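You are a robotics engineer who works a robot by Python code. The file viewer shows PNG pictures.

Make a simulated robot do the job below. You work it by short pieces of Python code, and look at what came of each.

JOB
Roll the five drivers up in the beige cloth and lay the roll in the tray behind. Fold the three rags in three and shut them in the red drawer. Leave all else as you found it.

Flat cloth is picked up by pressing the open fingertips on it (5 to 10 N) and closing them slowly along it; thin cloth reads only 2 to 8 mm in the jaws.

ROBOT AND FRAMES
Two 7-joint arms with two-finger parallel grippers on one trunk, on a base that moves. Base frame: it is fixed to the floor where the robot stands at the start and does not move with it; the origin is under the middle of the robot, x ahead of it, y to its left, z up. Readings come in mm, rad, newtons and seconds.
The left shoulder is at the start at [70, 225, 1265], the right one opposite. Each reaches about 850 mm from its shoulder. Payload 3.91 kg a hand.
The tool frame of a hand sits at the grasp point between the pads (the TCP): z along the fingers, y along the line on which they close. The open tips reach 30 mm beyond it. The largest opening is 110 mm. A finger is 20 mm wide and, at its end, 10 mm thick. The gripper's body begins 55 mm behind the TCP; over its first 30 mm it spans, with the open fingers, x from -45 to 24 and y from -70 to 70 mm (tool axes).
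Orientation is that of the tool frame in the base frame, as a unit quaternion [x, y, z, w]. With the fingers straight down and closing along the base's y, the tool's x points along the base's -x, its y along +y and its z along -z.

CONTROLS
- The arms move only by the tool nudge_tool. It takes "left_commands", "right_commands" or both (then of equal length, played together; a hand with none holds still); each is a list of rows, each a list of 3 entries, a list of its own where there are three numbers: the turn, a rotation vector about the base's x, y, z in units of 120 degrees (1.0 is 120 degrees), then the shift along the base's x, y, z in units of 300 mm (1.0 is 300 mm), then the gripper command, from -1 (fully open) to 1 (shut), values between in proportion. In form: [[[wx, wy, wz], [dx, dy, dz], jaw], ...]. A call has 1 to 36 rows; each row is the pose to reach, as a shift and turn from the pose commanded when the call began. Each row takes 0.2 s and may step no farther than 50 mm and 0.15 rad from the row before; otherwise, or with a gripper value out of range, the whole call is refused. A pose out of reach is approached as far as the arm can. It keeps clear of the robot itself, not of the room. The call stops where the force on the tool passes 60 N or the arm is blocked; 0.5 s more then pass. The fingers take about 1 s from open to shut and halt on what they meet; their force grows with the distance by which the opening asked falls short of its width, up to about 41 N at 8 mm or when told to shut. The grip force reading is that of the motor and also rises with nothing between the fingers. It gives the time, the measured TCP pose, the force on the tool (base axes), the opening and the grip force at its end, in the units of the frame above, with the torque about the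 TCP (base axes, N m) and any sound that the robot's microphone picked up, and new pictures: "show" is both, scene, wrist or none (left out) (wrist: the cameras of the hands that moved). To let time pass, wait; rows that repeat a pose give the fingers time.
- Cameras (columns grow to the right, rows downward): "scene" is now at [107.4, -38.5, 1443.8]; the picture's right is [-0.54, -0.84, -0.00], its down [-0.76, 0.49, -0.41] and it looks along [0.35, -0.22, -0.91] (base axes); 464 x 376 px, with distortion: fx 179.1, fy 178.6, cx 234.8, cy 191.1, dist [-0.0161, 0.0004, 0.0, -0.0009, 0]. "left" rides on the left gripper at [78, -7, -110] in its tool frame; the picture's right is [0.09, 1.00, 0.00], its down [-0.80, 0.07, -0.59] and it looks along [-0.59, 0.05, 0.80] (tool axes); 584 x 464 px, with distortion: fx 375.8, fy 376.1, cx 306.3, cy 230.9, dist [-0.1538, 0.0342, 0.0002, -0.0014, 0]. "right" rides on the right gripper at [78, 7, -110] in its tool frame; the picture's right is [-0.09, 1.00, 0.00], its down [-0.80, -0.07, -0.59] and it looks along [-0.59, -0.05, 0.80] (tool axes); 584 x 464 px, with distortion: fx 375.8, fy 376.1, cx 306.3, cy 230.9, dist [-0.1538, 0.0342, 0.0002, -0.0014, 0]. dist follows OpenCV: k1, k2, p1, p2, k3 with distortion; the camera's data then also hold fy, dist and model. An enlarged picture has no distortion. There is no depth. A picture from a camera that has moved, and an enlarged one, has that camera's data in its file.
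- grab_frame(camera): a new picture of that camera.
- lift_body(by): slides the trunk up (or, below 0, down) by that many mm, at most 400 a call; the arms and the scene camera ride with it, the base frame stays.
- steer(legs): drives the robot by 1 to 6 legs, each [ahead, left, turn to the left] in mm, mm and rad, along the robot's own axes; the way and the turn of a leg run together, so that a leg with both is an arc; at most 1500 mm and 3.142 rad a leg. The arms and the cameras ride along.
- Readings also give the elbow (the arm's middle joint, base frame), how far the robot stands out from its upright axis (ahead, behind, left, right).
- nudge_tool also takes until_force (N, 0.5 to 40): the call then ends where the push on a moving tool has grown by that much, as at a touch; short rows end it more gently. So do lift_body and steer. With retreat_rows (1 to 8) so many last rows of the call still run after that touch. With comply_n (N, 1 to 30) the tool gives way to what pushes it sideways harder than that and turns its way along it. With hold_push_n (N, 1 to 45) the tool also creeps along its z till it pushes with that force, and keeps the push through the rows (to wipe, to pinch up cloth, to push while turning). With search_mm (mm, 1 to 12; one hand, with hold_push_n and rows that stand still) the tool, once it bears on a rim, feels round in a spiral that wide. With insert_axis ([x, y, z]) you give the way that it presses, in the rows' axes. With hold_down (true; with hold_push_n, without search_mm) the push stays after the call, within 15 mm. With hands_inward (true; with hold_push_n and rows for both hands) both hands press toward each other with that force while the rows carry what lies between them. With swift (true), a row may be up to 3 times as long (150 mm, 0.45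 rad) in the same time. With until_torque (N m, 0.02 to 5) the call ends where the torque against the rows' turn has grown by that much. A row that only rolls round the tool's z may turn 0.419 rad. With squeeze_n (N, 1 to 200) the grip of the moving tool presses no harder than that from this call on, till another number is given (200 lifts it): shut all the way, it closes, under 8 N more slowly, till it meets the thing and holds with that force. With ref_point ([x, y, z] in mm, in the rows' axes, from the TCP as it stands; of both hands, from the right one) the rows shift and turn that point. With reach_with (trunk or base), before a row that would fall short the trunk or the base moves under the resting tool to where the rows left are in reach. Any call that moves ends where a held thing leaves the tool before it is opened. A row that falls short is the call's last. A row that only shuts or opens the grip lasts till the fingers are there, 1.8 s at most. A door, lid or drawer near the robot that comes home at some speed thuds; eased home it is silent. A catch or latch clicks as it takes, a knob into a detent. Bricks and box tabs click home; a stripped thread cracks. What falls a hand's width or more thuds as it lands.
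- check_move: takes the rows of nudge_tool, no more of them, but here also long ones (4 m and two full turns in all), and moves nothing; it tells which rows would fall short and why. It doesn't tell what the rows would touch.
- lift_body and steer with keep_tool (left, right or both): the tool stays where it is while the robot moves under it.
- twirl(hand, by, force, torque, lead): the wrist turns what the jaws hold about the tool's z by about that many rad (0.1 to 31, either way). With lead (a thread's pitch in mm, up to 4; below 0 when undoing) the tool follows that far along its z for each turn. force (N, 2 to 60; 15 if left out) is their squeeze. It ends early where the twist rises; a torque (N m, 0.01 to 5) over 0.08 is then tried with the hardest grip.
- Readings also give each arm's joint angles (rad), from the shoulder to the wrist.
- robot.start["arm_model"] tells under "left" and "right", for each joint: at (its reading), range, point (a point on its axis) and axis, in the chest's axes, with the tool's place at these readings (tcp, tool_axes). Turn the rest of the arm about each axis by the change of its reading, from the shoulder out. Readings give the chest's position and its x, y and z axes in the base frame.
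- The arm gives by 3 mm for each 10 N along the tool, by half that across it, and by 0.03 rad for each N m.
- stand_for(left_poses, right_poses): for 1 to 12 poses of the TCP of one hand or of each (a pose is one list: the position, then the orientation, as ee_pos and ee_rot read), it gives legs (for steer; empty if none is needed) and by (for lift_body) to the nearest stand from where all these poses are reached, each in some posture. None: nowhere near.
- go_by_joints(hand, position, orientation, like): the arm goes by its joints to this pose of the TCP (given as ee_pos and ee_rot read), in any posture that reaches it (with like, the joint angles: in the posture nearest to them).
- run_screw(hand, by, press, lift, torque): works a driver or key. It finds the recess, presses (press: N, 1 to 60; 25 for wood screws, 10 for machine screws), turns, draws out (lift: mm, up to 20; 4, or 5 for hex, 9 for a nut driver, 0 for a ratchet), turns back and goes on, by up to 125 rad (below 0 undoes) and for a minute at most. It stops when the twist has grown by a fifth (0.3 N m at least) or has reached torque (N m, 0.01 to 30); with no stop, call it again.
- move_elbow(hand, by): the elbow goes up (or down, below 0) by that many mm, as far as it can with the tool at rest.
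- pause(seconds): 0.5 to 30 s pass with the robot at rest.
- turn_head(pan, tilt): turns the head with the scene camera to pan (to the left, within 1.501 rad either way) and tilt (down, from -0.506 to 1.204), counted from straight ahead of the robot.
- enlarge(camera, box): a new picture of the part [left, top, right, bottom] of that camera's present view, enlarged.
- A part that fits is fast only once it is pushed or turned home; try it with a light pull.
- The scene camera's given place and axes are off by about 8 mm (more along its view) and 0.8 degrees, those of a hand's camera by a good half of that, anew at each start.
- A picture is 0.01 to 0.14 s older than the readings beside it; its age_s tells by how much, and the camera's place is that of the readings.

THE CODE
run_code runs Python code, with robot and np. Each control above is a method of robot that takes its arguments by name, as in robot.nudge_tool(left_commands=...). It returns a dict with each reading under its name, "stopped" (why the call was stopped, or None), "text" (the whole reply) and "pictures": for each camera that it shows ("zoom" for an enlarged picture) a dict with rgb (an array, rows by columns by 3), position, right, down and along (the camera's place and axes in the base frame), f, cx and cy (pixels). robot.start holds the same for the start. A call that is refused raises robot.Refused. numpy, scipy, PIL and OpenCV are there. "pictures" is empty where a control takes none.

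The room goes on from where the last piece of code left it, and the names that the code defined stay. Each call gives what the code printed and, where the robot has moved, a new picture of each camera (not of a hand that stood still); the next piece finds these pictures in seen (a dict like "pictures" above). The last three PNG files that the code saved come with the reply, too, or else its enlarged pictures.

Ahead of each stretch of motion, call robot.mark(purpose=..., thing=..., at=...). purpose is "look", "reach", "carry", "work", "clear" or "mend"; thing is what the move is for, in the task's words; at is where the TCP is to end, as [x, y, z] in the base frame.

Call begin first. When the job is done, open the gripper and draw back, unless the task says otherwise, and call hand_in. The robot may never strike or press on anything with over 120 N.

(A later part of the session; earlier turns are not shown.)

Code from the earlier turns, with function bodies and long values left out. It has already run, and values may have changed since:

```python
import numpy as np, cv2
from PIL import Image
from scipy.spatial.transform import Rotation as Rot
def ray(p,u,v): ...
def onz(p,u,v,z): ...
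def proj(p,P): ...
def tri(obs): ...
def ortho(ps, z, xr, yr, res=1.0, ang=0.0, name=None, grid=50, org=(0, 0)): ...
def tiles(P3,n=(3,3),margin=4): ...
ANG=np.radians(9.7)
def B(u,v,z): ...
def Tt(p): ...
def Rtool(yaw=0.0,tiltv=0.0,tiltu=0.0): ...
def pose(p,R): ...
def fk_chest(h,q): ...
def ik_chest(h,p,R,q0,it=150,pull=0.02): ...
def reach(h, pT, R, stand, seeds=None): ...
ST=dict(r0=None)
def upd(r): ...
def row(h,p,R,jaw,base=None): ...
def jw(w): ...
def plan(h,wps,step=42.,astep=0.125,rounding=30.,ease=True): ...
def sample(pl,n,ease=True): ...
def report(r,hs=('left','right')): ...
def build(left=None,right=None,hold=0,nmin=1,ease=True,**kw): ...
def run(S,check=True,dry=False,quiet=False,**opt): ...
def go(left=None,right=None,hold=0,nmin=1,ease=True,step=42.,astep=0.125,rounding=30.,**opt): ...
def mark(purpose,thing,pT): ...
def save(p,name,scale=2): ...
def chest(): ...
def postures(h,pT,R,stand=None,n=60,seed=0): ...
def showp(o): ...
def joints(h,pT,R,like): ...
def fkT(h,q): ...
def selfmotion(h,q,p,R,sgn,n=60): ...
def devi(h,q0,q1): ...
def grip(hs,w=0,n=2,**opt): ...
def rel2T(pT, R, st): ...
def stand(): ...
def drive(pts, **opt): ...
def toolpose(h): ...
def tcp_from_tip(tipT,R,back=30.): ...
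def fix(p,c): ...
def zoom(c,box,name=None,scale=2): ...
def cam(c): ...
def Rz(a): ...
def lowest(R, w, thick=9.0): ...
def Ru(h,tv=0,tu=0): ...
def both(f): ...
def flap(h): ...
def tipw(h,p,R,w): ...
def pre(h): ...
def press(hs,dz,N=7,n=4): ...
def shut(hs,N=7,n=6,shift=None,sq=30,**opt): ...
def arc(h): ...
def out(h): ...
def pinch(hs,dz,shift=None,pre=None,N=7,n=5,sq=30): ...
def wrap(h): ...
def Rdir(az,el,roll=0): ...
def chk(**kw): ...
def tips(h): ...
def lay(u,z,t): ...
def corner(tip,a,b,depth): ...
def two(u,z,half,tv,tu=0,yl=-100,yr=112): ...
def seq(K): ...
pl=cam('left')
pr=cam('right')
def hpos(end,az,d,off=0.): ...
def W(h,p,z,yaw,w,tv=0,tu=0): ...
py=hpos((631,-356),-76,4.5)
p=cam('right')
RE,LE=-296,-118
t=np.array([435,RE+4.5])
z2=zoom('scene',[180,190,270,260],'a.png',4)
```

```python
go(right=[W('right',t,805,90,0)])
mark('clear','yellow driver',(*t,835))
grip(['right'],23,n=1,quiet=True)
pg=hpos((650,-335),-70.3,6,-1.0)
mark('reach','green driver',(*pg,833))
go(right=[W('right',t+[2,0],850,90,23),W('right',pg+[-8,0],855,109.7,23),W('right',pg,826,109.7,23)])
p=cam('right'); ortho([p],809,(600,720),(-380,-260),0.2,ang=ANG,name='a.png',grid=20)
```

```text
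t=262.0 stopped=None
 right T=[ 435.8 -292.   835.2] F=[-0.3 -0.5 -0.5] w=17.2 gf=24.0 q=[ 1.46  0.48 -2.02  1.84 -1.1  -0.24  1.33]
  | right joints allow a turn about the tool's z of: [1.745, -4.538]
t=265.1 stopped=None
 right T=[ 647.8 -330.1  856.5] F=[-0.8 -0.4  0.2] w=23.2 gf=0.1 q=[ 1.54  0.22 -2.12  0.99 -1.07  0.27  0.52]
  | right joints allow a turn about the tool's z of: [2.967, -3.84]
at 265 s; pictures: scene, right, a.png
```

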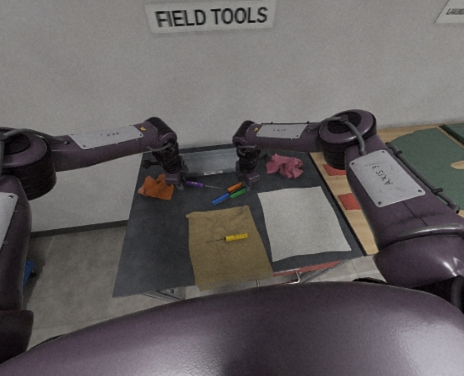

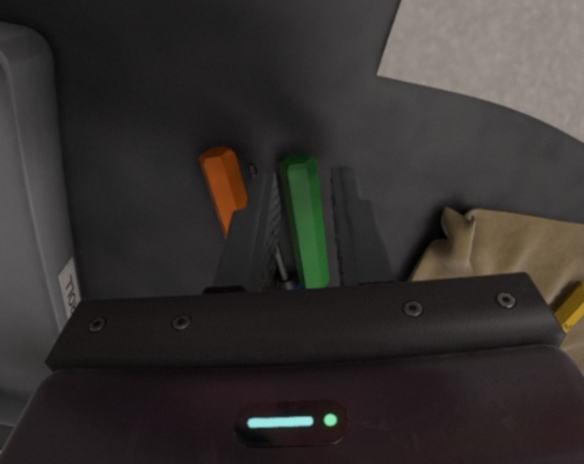

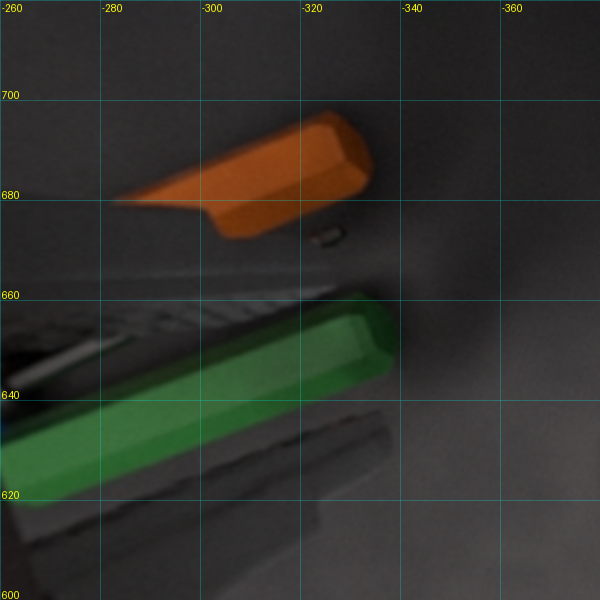

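```python
pg=hpos((652,-335),-70.3,5,-1.0)
go(right=[W('right',pg,803,109.7,23)])
r=grip(['right'],0,n=1,squeeze_n=25)
assert 13<r['right_gripper_width']<20
t=np.array([464,RE+5])
pb=hpos((600,-177),115.2,6,-1.5)
mark('carry','green driver',(*t,835))
kw=dict(right=[W('right',pg+[-5,0],850,109.7,0),W('right',t+[15,-4],850,90,0),W('right',t,805,90,0)],
        left=[W('left',(650,-100),878,-90,24,5),W('left',pb+[3,6],865,-66,24)])
print(chk(**kw))
go(**kw)
z2=zoom('scene',[170,170,280,260],None,4)
ortho([z2],809,(380,660),(-360,-60),0.4,ang=ANG,name='c.png',grid=20)
p=cam('left'); ortho([p],809,(560,680),(-260,-140),0.2,ang=ANG,name='a.png',grid=20)
```

```text
t=265.8 stopped=None
 right T=[ 651.2 -330.3  834.3] F=[-0.8 -1.4  0.6] w=23.2 gf=0.0 q=[ 1.49  0.18 -2.14  0.91 -1.04  0.27  0.49]
  | right joints allow a turn about the tool's z of: [2.967, -3.665]
t=266.7 stopped=None
 right T=[ 651.1 -330.4  834.1] F=[-0.5 -0.3  1.7] w=17.2 gf=23.5 q=[ 1.49  0.19 -2.14  0.92 -1.04  0.27  0.49]
  | right joints allow a turn about the tool's z of: [2.967, -3.665]
ok n=8
t=269.4 stopped=None
 left T=[ 605.  -178.   895.6] F=[-1.3  1.8 -0.1] w=24.4 gf=0.0 q=[ 1.52  0.07 -1.91  1.05 -1.25  0.13  1.43]
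 right T=[ 464.3 -292.2  835.5] F=[ 0.4 -0.5 -0.5] w=17.2 gf=23.4 q=[ 1.47  0.46 -2.02  1.75 -1.1  -0.18  1.27]
  | left joints allow a turn about the tool's z of: [4.887, -1.745]
  | right joints allow a turn about the tool's z of: [1.92, -4.538]
at 269 s; pictures: scene, right, left, c.png, a.png
```

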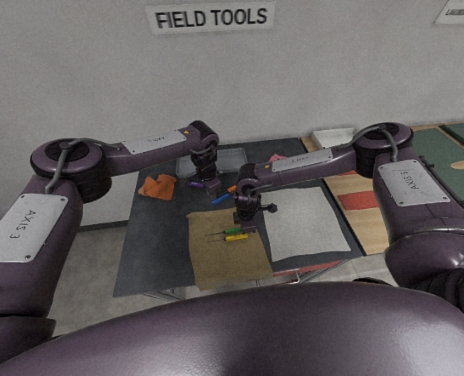

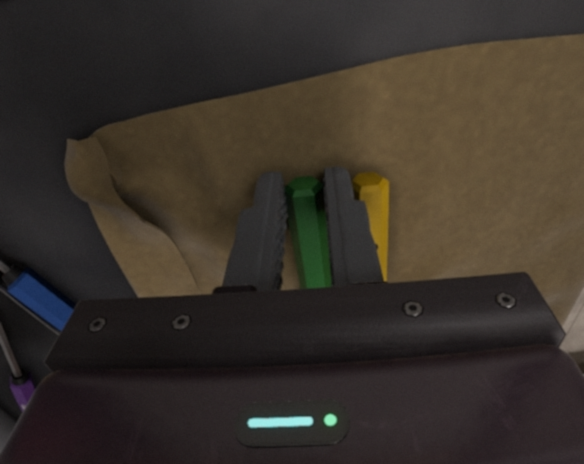

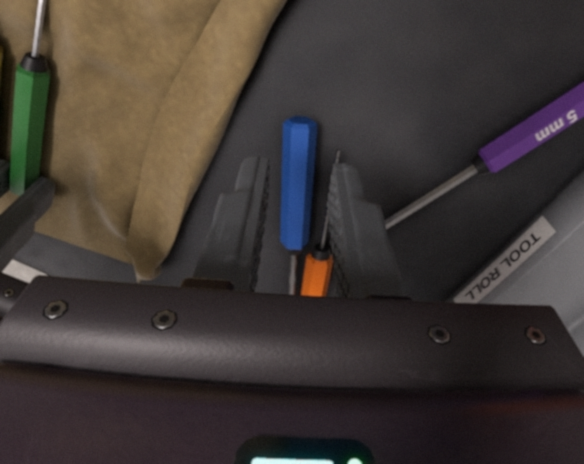

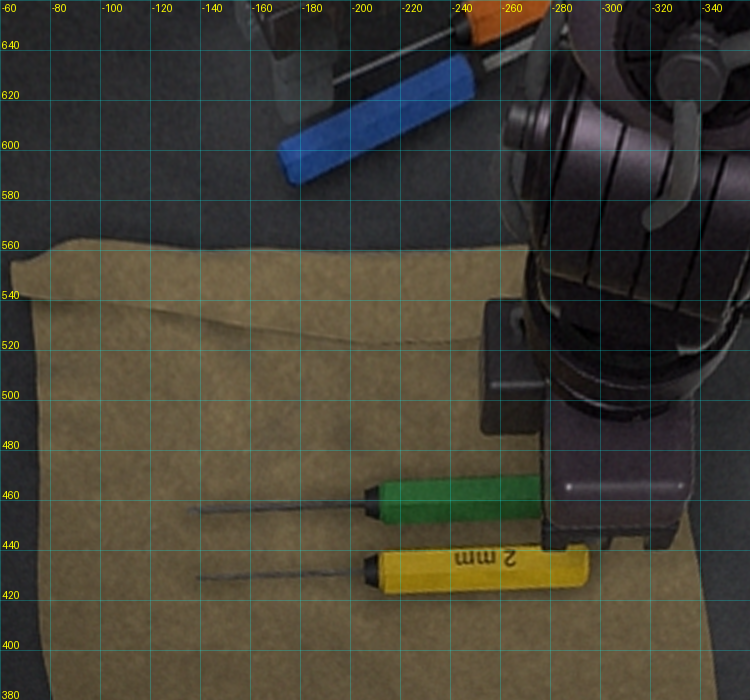

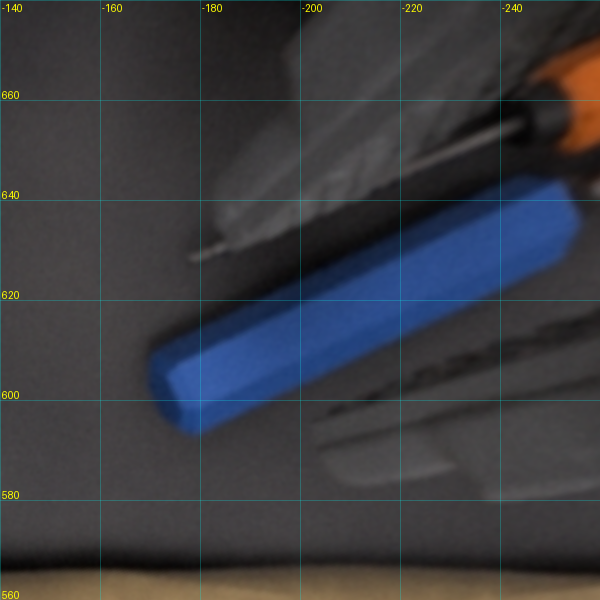

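```python
mark('clear','green driver',(464,-291,835))
grip(['right'],22,n=1,quiet=True)
pb=hpos((601.5,-173.5),114.1,5,-0.5)
mark('reach','blue driver',(*pb,833))
kw=dict(left=[W('left',pb,830,-65.9,24),W('left',pb,803,-65.9,24)],
        right=[W('right',(464,-292),840,90,22),W('right',(500,-335),880,95,24)])
print(chk(**kw))
go(**kw,rounding=15)
r=grip(['left'],0,n=1,squeeze_n=25)
p=cam('left'); Image.fromarray(p['rgb'].astype(np.uint8)).save('a.png')
z2=zoom('scene',[170,170,280,260],None,4)
ortho([z2],809,(380,660),(-360,-60),0.4,ang=ANG,name='c.png',grid=20)
```

```text
ok n=4
t=272.4 stopped=None
 left T=[ 603.8 -179.7  833.5] F=[0.3 0.1 0.9] w=24.4 gf=0.0 q=[ 1.42  0.01 -1.99  0.93 -1.14  0.12  1.4 ]
 right T=[ 499.7 -335.4  909.4] F=[-0.7 -0.5 -0.2] w=22.0 gf=0.1 q=[ 1.63  0.61 -1.96  1.81 -1.21 -0.04  1.1 ]
  | left joints allow a turn about the tool's z of: [4.712, -1.92]
  | right joints allow a turn about the tool's z of: [1.92, -4.363]
t=273.6 stopped=None
 left T=[ 603.9 -179.8  833.6] F=[0.2 1.4 0.5] w=17.2 gf=24.6 q=[ 1.42  0.   -1.99  0.92 -1.14  0.12  1.39]
  | left joints allow a turn about the tool's z of: [4.712, -1.92]
at 274 s; pictures: scene, right, left, a.png, c.png
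```

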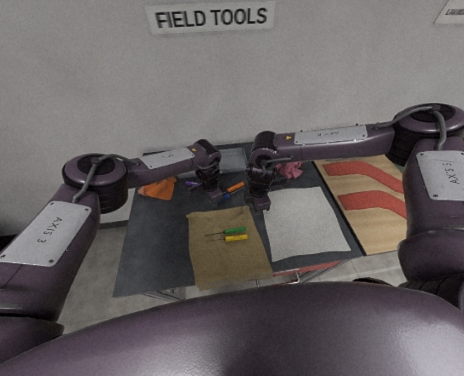

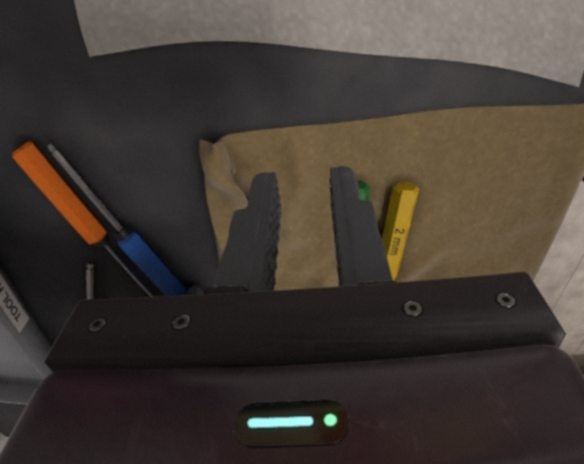

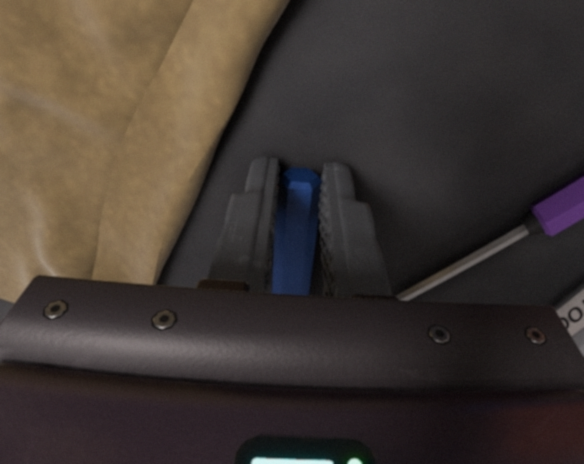

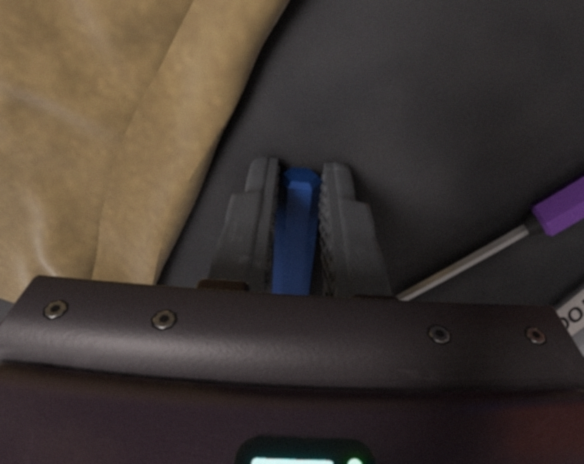

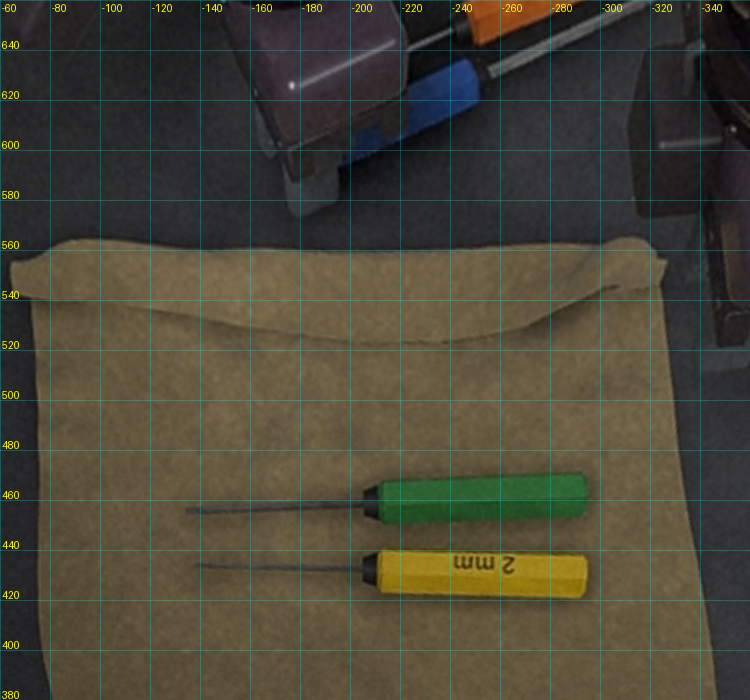

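```python
t=np.array([448,-116-6.5])
po=hpos((689.5,-330.5),-67,6)
mark('carry','blue driver',(*t,835))
kw=dict(left=[W('left',pb+[-5,2],845,-65.9,0),W('left',t+[8,0],845,-90,0),W('left',t,815,-90,0)],
        right=[W('right',(590,-365),885,105,28),W('right',po+[0,-3],870,113,28),W('right',po,835,113,28)])
print(chk(**kw))
go(**kw)
z2=zoom('scene',[170,170,280,260],None,4)
ortho([z2],819,(380,660),(-360,-60),0.4,ang=ANG,name='c.png',grid=20)
p=cam('right'); ortho([p],809,(620,740),(-380,-260),0.2,ang=ANG,name='a.png',grid=20)
```

```text
ok n=7
t=276.2 stopped=None
 left T=[ 449.3 -123.3  845.4] F=[ 1.1  2.1 -1. ] w=17.2 gf=24.6 q=[ 1.5   0.4  -2.03  1.79 -1.1  -0.17  1.36]
 right T=[ 687.  -324.9  864.6] F=[-0.3 -0.9 -1. ] w=28.0 gf=0.1 q=[ 1.48  0.04 -2.15  0.62 -1.12  0.4   0.31]
  | left joints allow a turn about the tool's z of: [4.538, -1.745]
  | right joints allow a turn about the tool's z of: [3.142, -3.665]
at 276 s; pictures: scene, right, left, c.png, a.png
```

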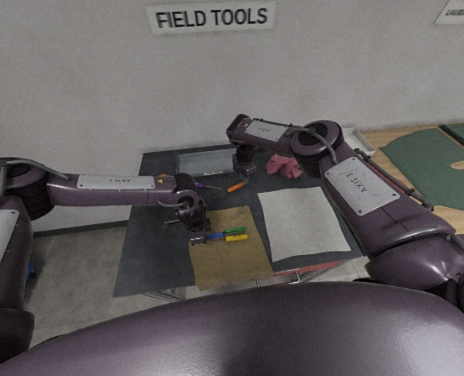

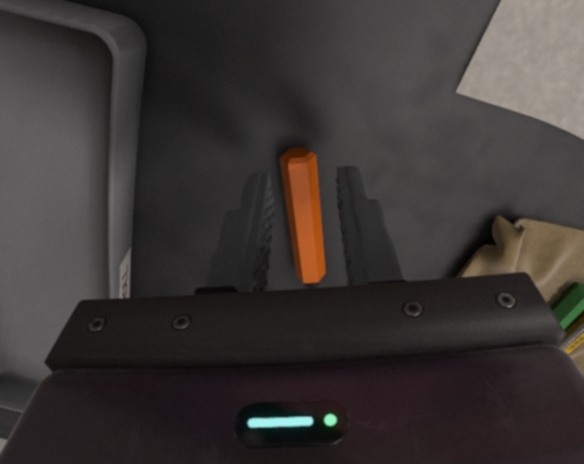

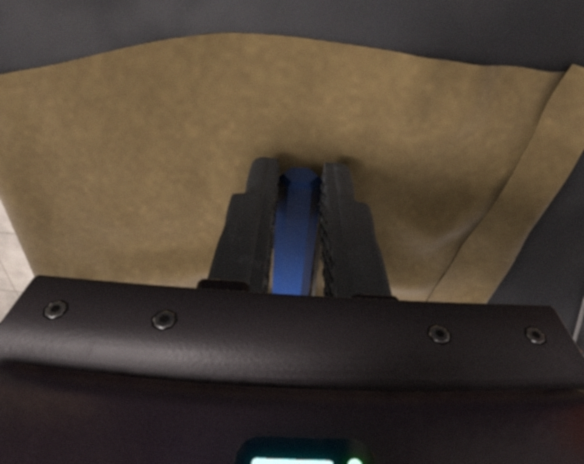

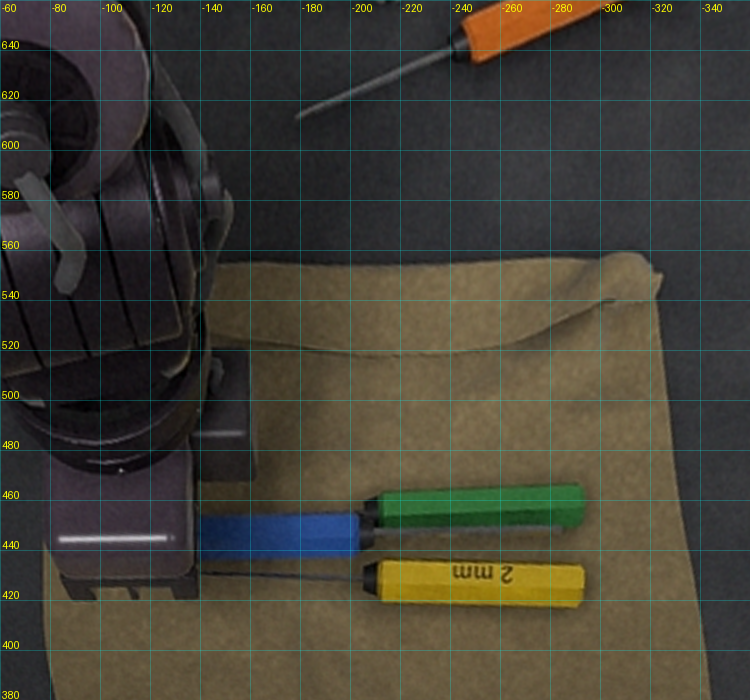

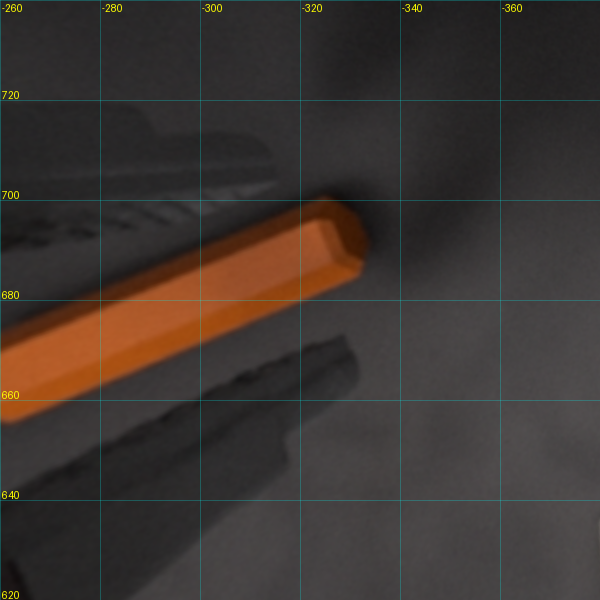

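```python
t=np.array([447.3,-122.5])
po=hpos((692,-330.3),-66.5,6)
mark('carry','blue driver',(*t,835))
go(left=[W('left',t,805,-91,0)],right=[W('right',po,803,113.5,28)])
mark('reach','orange driver',(*po,833))
r=grip(['left','right'],{'left':22,'right':0},n=1,squeeze_n=25)
z2=zoom('scene',[170,170,280,260],None,4)
ortho([z2],809,(380,660),(-360,-60),0.4,ang=ANG,name='c.png',grid=20)
```

```text
t=277.6 stopped=None
 left T=[ 447.9 -123.   835.9] F=[-0.1 -0.6  0. ] w=17.2 gf=24.3 q=[ 1.49  0.4  -2.04  1.77 -1.09 -0.18  1.33]
 right T=[ 690.1 -325.5  833.2] F=[-0.2  0.3 -1.4] w=28.0 gf=0.0 q=[ 1.4  -0.04 -2.27  0.46 -1.05  0.51  0.31]
  | left joints allow a turn about the tool's z of: [4.538, -1.745]
  | right joints allow a turn about the tool's z of: [2.793, -3.491]
t=278.9 stopped=None
 left T=[ 448.6 -123.6  835.9] F=[-1.6  0.5  0.6] w=22.0 gf=0.0 q=[ 1.49  0.39 -2.04  1.77 -1.09 -0.18  1.33]
 right T=[ 689.9 -325.3  833. ] F=[-1.8 -0.6 -0.1] w=17.2 gf=24.3 q=[ 1.4  -0.04 -2.26  0.47 -1.05  0.5   0.3 ]
  | left joints allow a turn about the tool's z of: [4.538, -1.745]
  | right joints allow a turn about the tool's z of: [2.793, -3.491]
at 279 s; pictures: scene, right, left, c.png
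```

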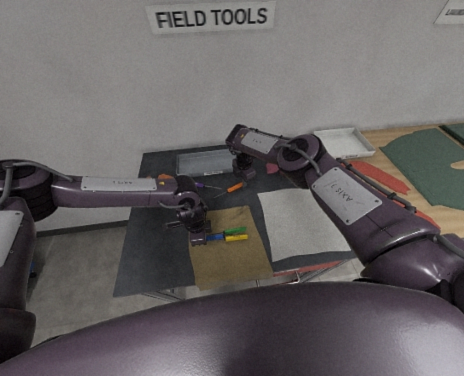

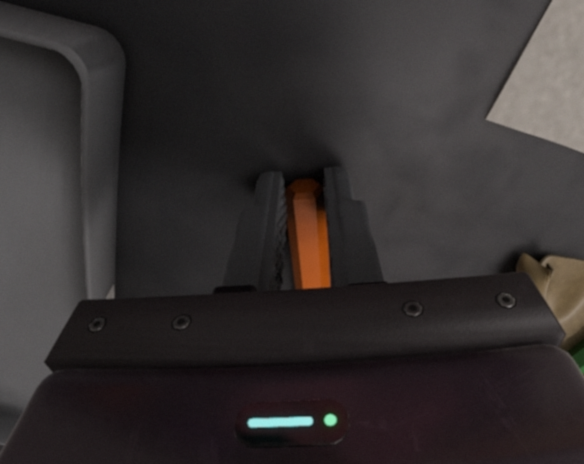

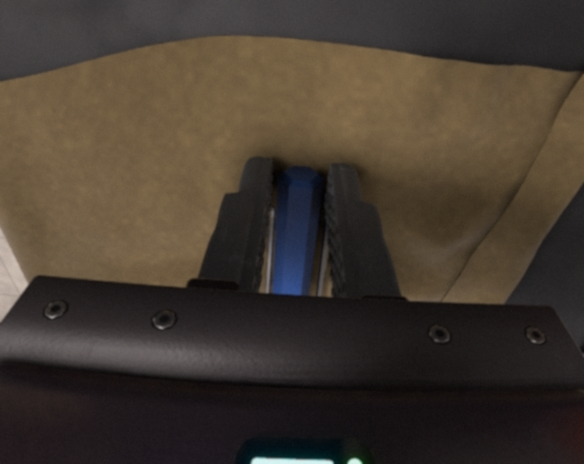

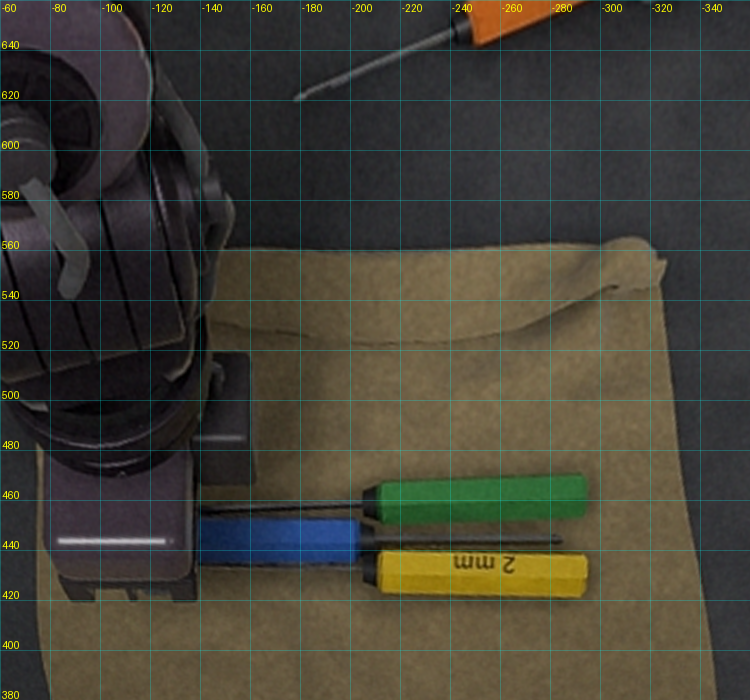

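```python
t=np.array([448.5,RE+6])
pp=hpos((736,-64),69.1,6)
for tv in (0,6,10,14):
    kw=dict(right=[W('right',po+[-6,0],850,113.5,0),W('right',t+[15,-2],852,90,0),W('right',t,826,90,0)],
        left=[W('left',(448,-122),845,-91,22),W('left',(520,-75),875,-97,26),W('left',pp+[-10,0],865,-110.9,28,tv),W('left',pp,835,-110.9,28,tv)])
    print(tv,chk(**kw))
    print(chk(left=[W('left',pp,804,-110.9,28,tv)]))
print(stand(),ST['last']['chest position'])
```

```text
0 n=10 left | row 9: joint 3 at its end (1 is at the shoulder); short by 17.0 mm and 0.017 rad
n=8 left | row 7: joint 3 at its end (1 is at the shoulder); short by 20.0 mm and 0.017 rad
6 ok n=10
ok n=8
10 ok n=10
ok n=8
14 ok n=10
ok n=8
(np.float64(54.688469471919575), np.float64(-199.9733514916898), np.float64(0.6705360918679008)) [91.8, -186.5, 1268.5]
at 279 s; pictures: scene
```

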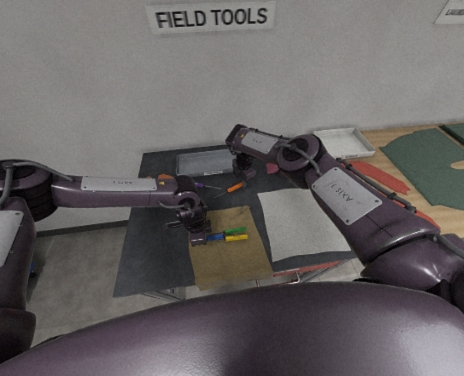

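```python
def Rzz(d): return Rot.from_euler('z',d,degrees=True).as_matrix()
Rp=Rzz(-20.9)@Rtool(-90,8)
kw=dict(right=[W('right',po+[-6,0],850,113.5,0),W('right',t+[15,-2],852,90,0),W('right',t,826,90,0)],
    left=[W('left',(448,-122),845,-91,22),W('left',(520,-75),875,-97,26),tipw('left',(*(pp+[-12,0]),865),Rp,28),tipw('left',(*pp,835),Rp,28)])
print(chk(**kw),chk(left=[tipw('left',(*pp,805),Rp,28)]))
mark('carry','orange driver',(*t,848))
go(**kw)
z2=zoom('scene',[170,170,280,260],None,4)
ortho([z2],830,(380,660),(-360,-60),0.4,ang=ANG,name='c.png',grid=20)
p=cam('left'); ortho([p],809,(660,780),(-160,-40),0.2,ang=ANG,name='a.png',grid=20)
```

```text
ok n=10 ok n=8
t=282.1 stopped=None
 left T=[734.  -70.3 864.8] F=[1.8 0.2 0.3] w=26.0 gf=0.1 q=[ 1.44 -0.04 -2.27  0.42 -0.95  0.52  0.35]
 right T=[ 449.4 -290.1  855.9] F=[-0.5 -0.  -1.1] w=17.2 gf=24.0 q=[ 1.47  0.5  -1.95  1.84 -1.18 -0.21  1.33]
  | left joints allow a turn about the tool's z of: [3.665, -2.793]
  | right joints allow a turn about the tool's z of: [1.745, -4.538]
at 282 s; pictures: scene, right, left, c.png, a.png
```

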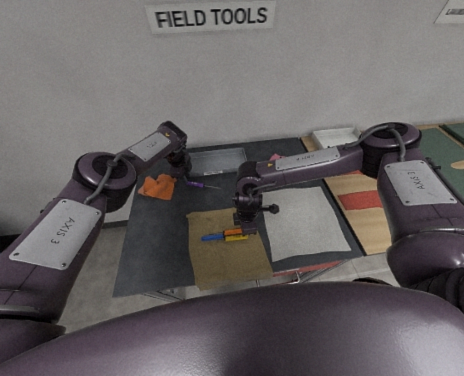

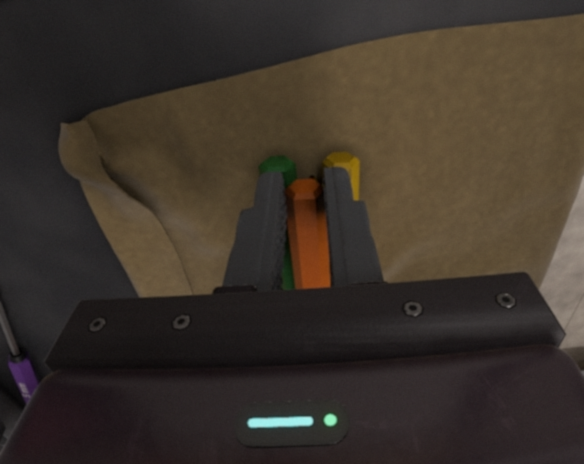

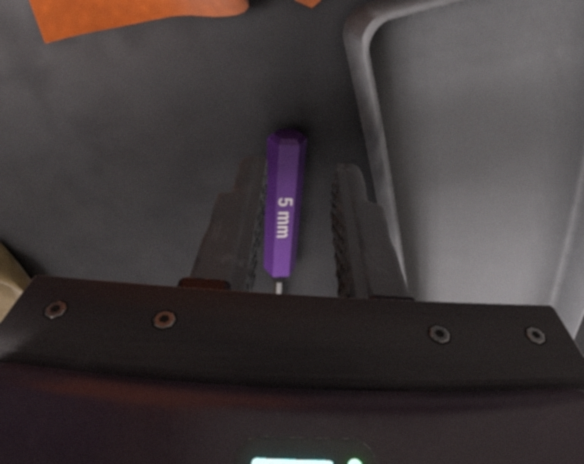

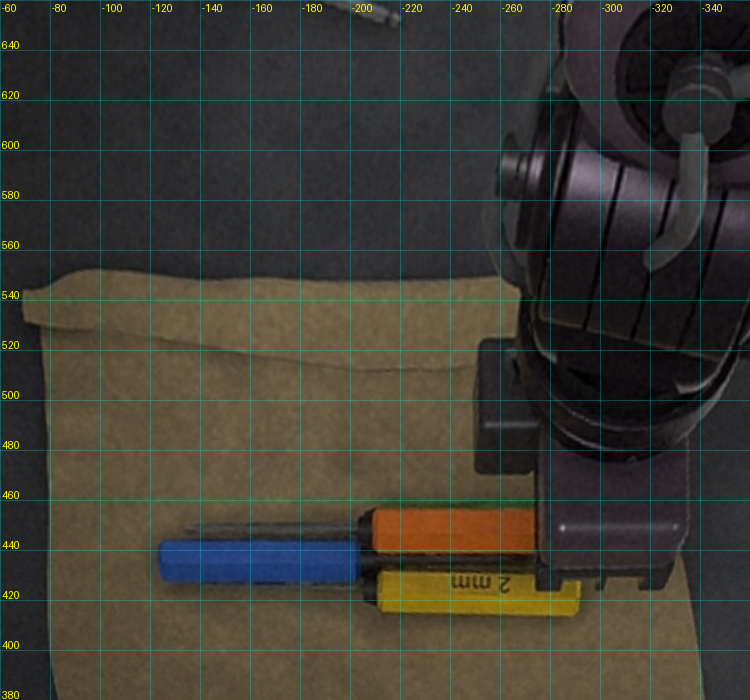

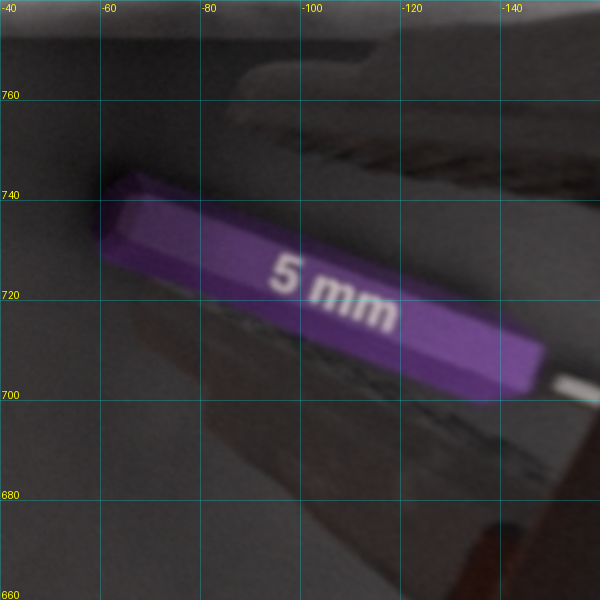

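```python
t=np.array([447,RE+6])
pp=hpos((737,-63),69.1,6)
go(left=[tipw('left',(*pp,805.5),Rp,28)],right=[W('right',t,819,90,0)])
mark('reach','purple driver',(*pp,835))
r=grip(['left','right'],{'left':0,'right':24},n=1,squeeze_n=25)
z2=zoom('scene',[170,170,280,260],None,4)
ortho([z2],815,(380,660),(-360,-60),0.4,ang=ANG,name='c.png',grid=20)
```

```text
t=282.9 stopped=None
 left T=[735.2 -69.6 834.7] F=[ 0.4  1.1 -0.2] w=26.0 gf=0.1 q=[ 1.35 -0.12 -2.49  0.27 -0.81  0.68  0.48]
 right T=[ 447.2 -290.4  848.5] F=[-0.1  0.9 -0.8] w=17.2 gf=23.9 q=[ 1.45  0.49 -1.96  1.83 -1.16 -0.22  1.32]
  | left joints allow a turn about the tool's z of: [3.491, -2.443]
  | right joints allow a turn about the tool's z of: [1.745, -4.538]
t=284.3 stopped=None
 left T=[734.8 -69.3 834.9] F=[ 0.5  0.3 -0.8] w=16.8 gf=22.7 q=[ 1.35 -0.11 -2.45  0.29 -0.82  0.64  0.45]
 right T=[ 447.6 -290.9  848.9] F=[ 0.2  0.4 -0.8] w=24.0 gf=0.2 q=[ 1.45  0.5  -1.96  1.83 -1.16 -0.22  1.32]
  | left joints allow a turn about the tool's z of: [3.491, -2.443]
  | right joints allow a turn about the tool's z of: [1.745, -4.538]
at 284 s; pictures: scene, right, left, c.png
```

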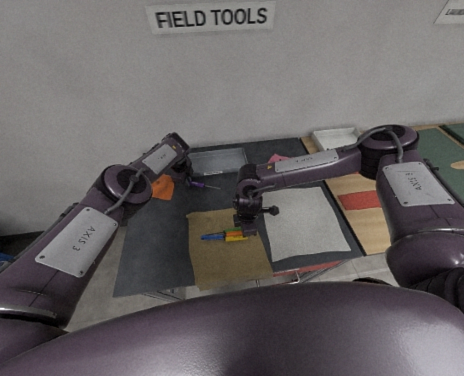

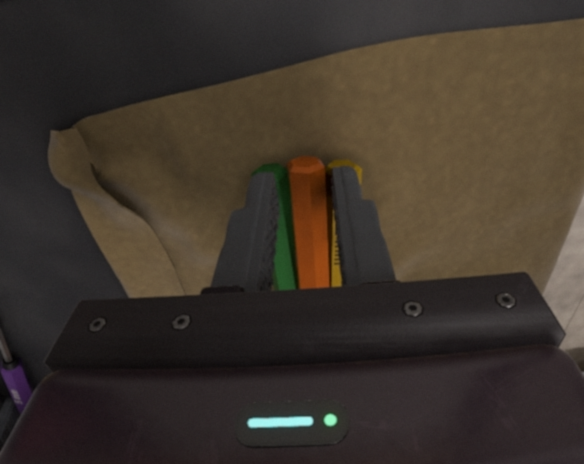

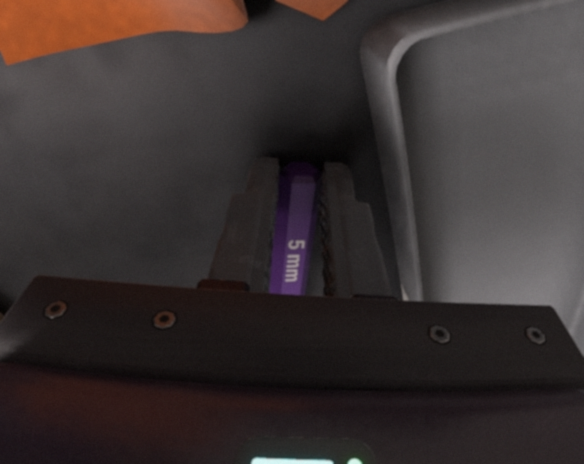

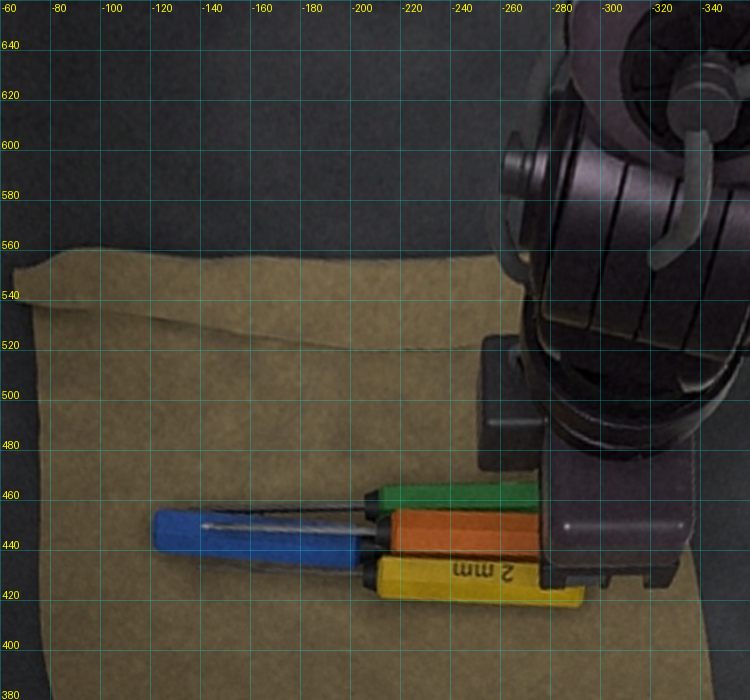

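```python
t=np.array([482,-117-6])
Rq=Rzz(-1)@Rtool(-90,8)
kw=dict(left=[tipw('left',(*(pp+[-8,0]),850),Rp,0),tipw('left',(*(t+[20,3]),850),Rq,0),tipw('left',(*t,816),Rq,0)],
        right=[W('right',(447,-291),855,90,24),W('right',(490,-335),880,110,40),W('right',(553,-330),875,135,48)])
print(chk(**kw))
mark('carry','purple driver',(*t,837))
go(**kw)
z2=zoom('scene',[170,170,280,260],None,4)
ortho([z2],815,(380,660),(-360,-60),0.4,ang=ANG,name='c.png',grid=20)
p=cam('right'); ortho([p],803,(480,620),(-380,-240),0.2,ang=ANG,name='a.png',grid=20)
```

```text
ok n=9
t=286.9 stopped=None
 left T=[ 479.  -124.5  845.8] F=[1.4 1.7 0.3] w=16.8 gf=22.9 q=[ 1.44  0.43 -1.95  1.77 -1.13 -0.34  1.28]
 right T=[ 553.7 -330.6  905.2] F=[-0.2 -1.9 -0.8] w=47.6 gf=0.1 q=[ 1.64  0.5  -1.99  1.57 -1.18  0.05  0.3 ]
  | left joints allow a turn about the tool's z of: [4.538, -1.92]
  | right joints allow a turn about the tool's z of: [2.793, -3.491]
at 287 s; pictures: scene, right, left, c.png, a.png
```

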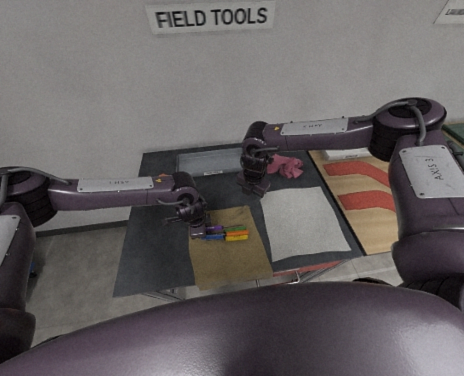

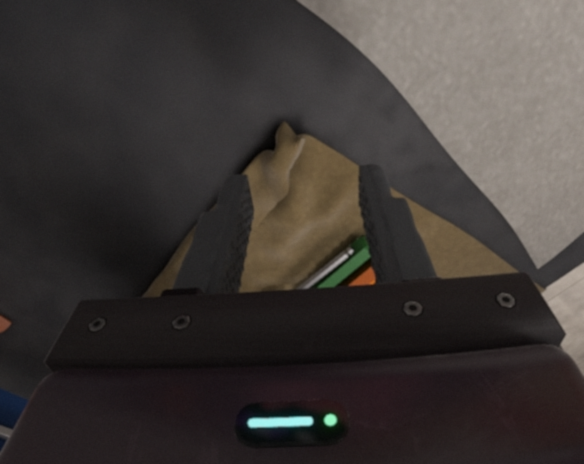

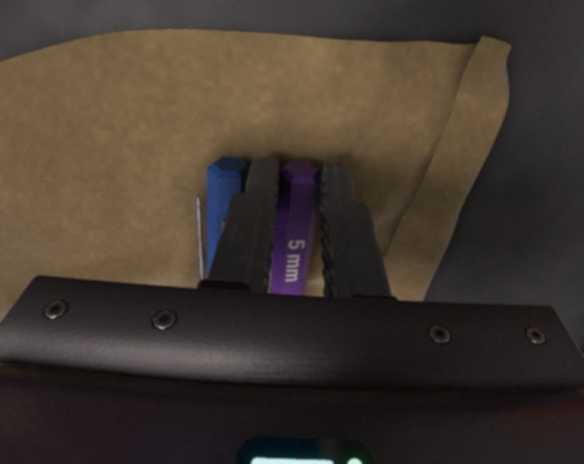

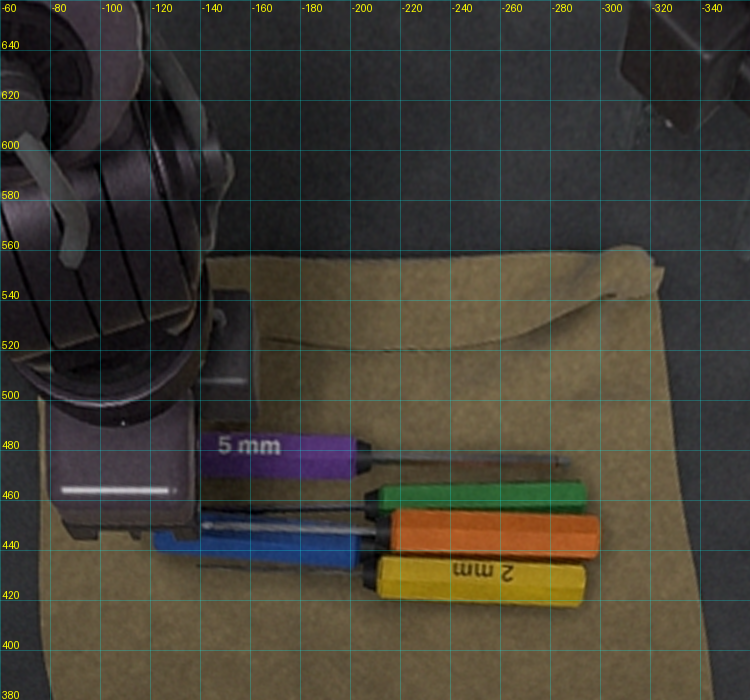

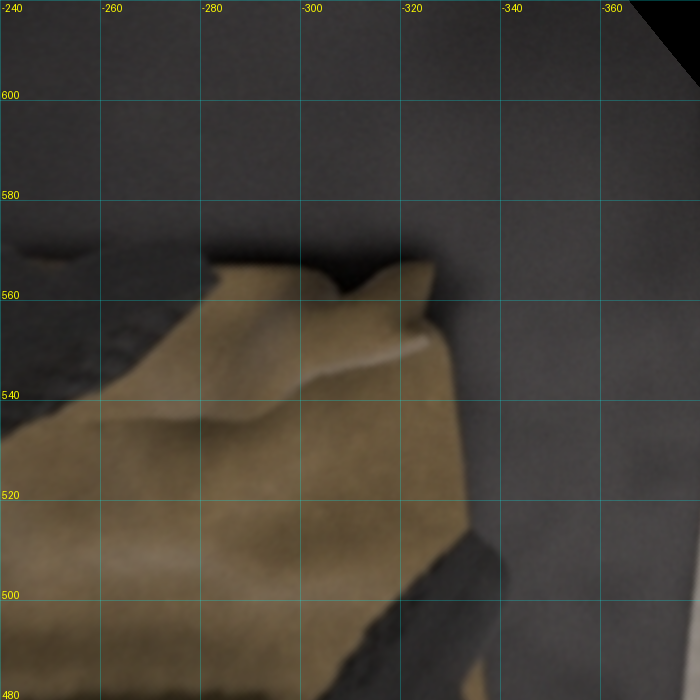

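```python
t=np.array([483,-123])
go(left=[tipw('left',(*t,807),Rq,0)])
mark('clear','purple driver',(*t,837))
grip(['left'],22,n=1,quiet=True)
mark('reach','beige cloth, far corners',(552,-80,865))
kw=dict(left=[tipw('left',(t[0]-4,t[1],840),Rq,22),W('left',(520,-92),860,-120,44),W('left',(553,-80),840,-135,48)],
        right=[W('right',(553,-317),840,135,48)])
print(chk(**kw)); go(**kw)
z2=zoom('scene',[170,170,280,260],None,4)
ortho([z2],809,(380,660),(-360,-60),0.4,ang=ANG,name='c.png',grid=20)
a=ortho([cam('left')],803,(490,610),(-150,-30),0.2,ang=ANG,name='a.png',grid=20)
b=ortho([cam('right')],803,(490,610),(-370,-250),0.2,ang=ANG,name='b.png',grid=20)
```

```text
t=288.0 stopped=None
 left T=[ 479.8 -124.1  837.4] F=[-0.3  1.4  1.2] w=16.8 gf=22.4 q=[ 1.43  0.42 -1.96  1.75 -1.11 -0.34  1.27]
  | left joints allow a turn about the tool's z of: [4.538, -1.92]
ok n=9
t=291.1 stopped=None
 left T=[553.8 -80.7 870.3] F=[-0.5 -0.3  0.6] w=47.2 gf=0.1 q=[ 1.58  0.41 -2.04  1.49 -1.11  0.05  0.3 ]
 right T=[ 552.6 -317.   869.6] F=[-1.  -0.5 -0.1] w=47.6 gf=0.2 q=[ 1.57  0.43 -2.03  1.51 -1.11  0.03  0.3 ]
  | left joints allow a turn about the tool's z of: [3.491, -2.793]
  | right joints allow a turn about the tool's z of: [2.793, -3.491]
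at 291 s; pictures: scene, right, left, c.png, a.png, b.png
```

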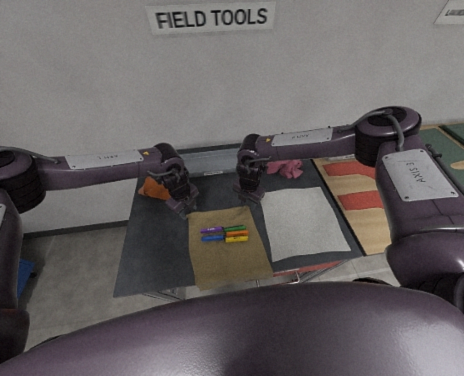

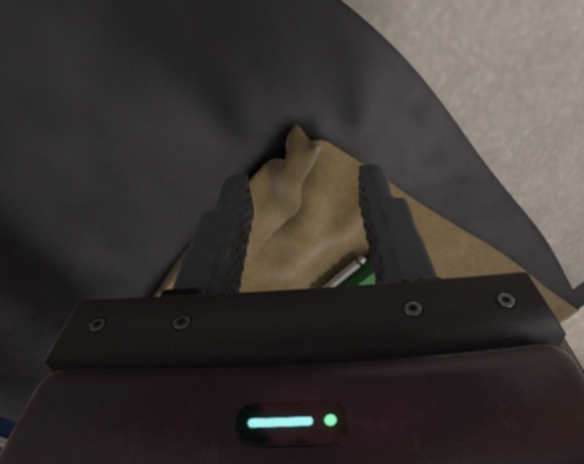

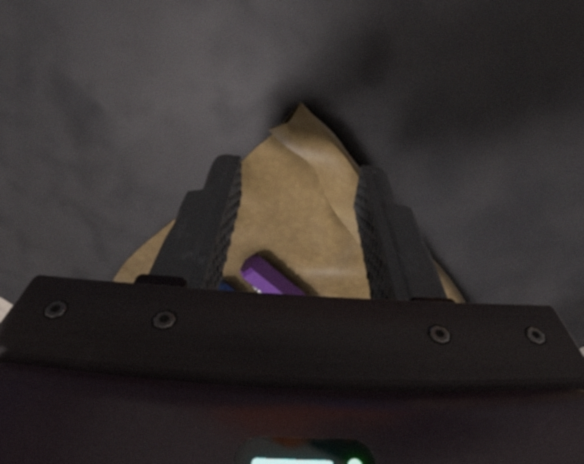

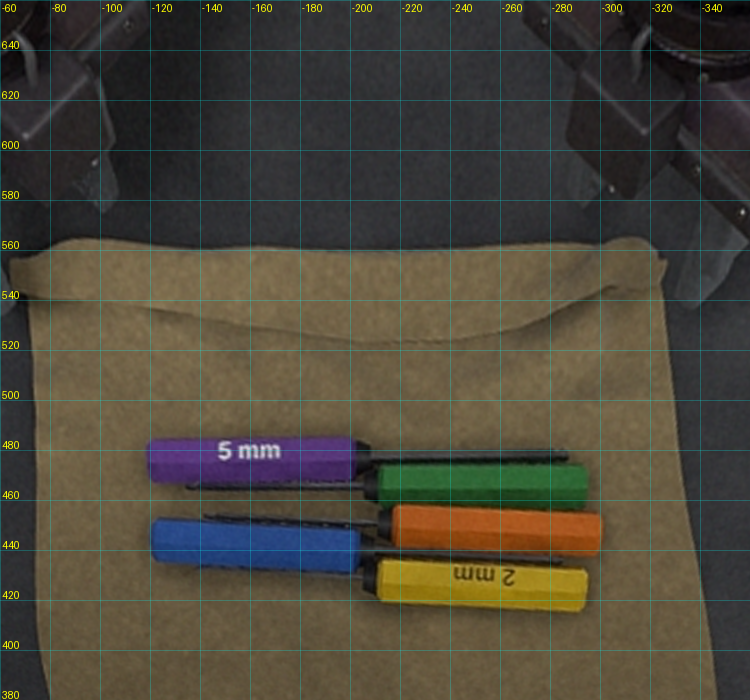

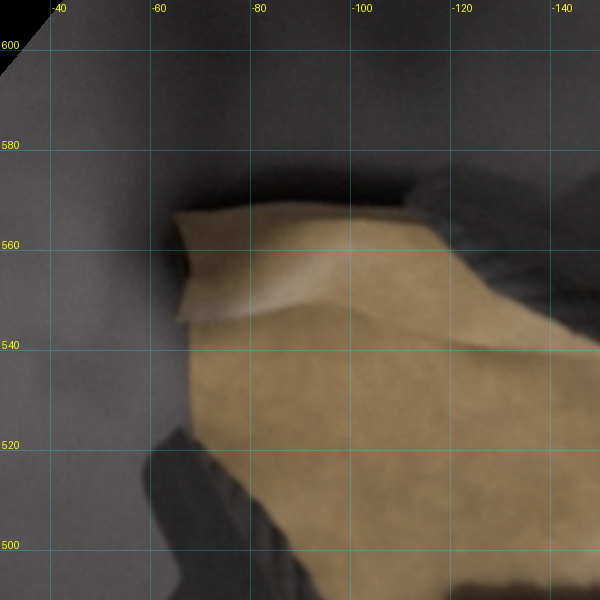

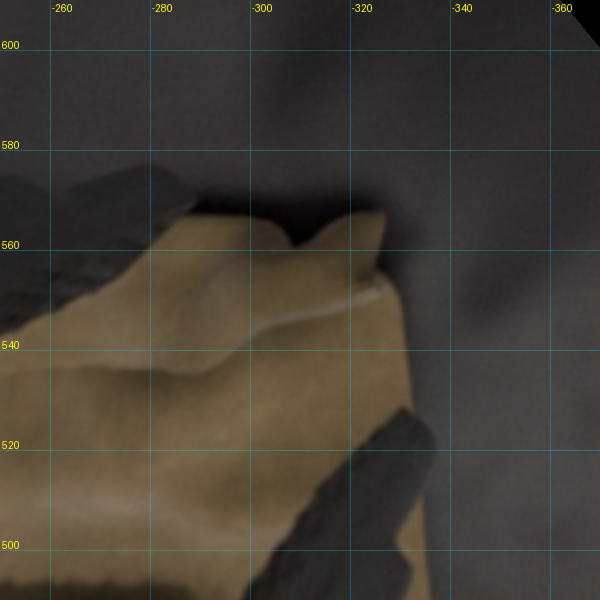

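```python
cL=np.array([556,-78.]); cR=np.array([556,-316.])
def LR(u,z,w=0,dv=0,yl=-135,yr=135,tv=0,vl=None,vr=None,du=0):
    return dict(left=W('left',(u+du,(cL[1] if vl is None else vl)+dv),z,yl,w,tv),right=W('right',(u-du,(cR[1] if vr is None else vr)-dv),z,yr,w,tv))
for tv in(0,6):
  K=[LR(556,808),LR(690,808,tv=tv),LR(680,850,tv=tv),LR(620,880,tv=tv/2),LR(565,845),LR(555,808)]
  print(tv,chk(**seq(K)))
go(**seq([LR(556,810,48)]))
r=pinch(['left','right'],9)
Image.fromarray(np.hstack([cam('left')['rgb'],cam('right')['rgb']]).astype(np.uint8)).save('h.png')
```

```text
0 ok n=11
6 ok n=10
t=292.3 stopped=None
 left T=[556.7 -79.1 839.8] F=[0.6 1.8 1.3] w=47.2 gf=0.0 q=[ 1.52  0.38 -2.06  1.42 -1.06  0.03  0.27]
 right T=[ 556.9 -315.9  839.3] F=[-1.  -0.2 -0.5] w=47.6 gf=0.0 q=[ 1.51  0.39 -2.05  1.42 -1.06  0.01  0.27]
  | left joints allow a turn about the tool's z of: [3.491, -2.967]
  | right joints allow a turn about the tool's z of: [2.967, -3.491]
t=298.5 stopped=None
 left T=[556.5 -80.1 831.7] F=[1.7 0.2 8. ] w=3.2 gf=25.4 q=[ 1.5   0.38 -2.06  1.4  -1.04  0.02  0.25]
 right T=[ 557.3 -315.2  830.9] F=[-1.4  1.6  7.6] w=3.2 gf=25.2 q=[ 1.49  0.39 -2.05  1.39 -1.05  0.02  0.25]
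  | left joints allow a turn about the tool's z of: [3.491, -2.967]
  | right joints allow a turn about the tool's z of: [2.967, -3.491]
at 299 s; pictures: scene, right, left, h.png
```

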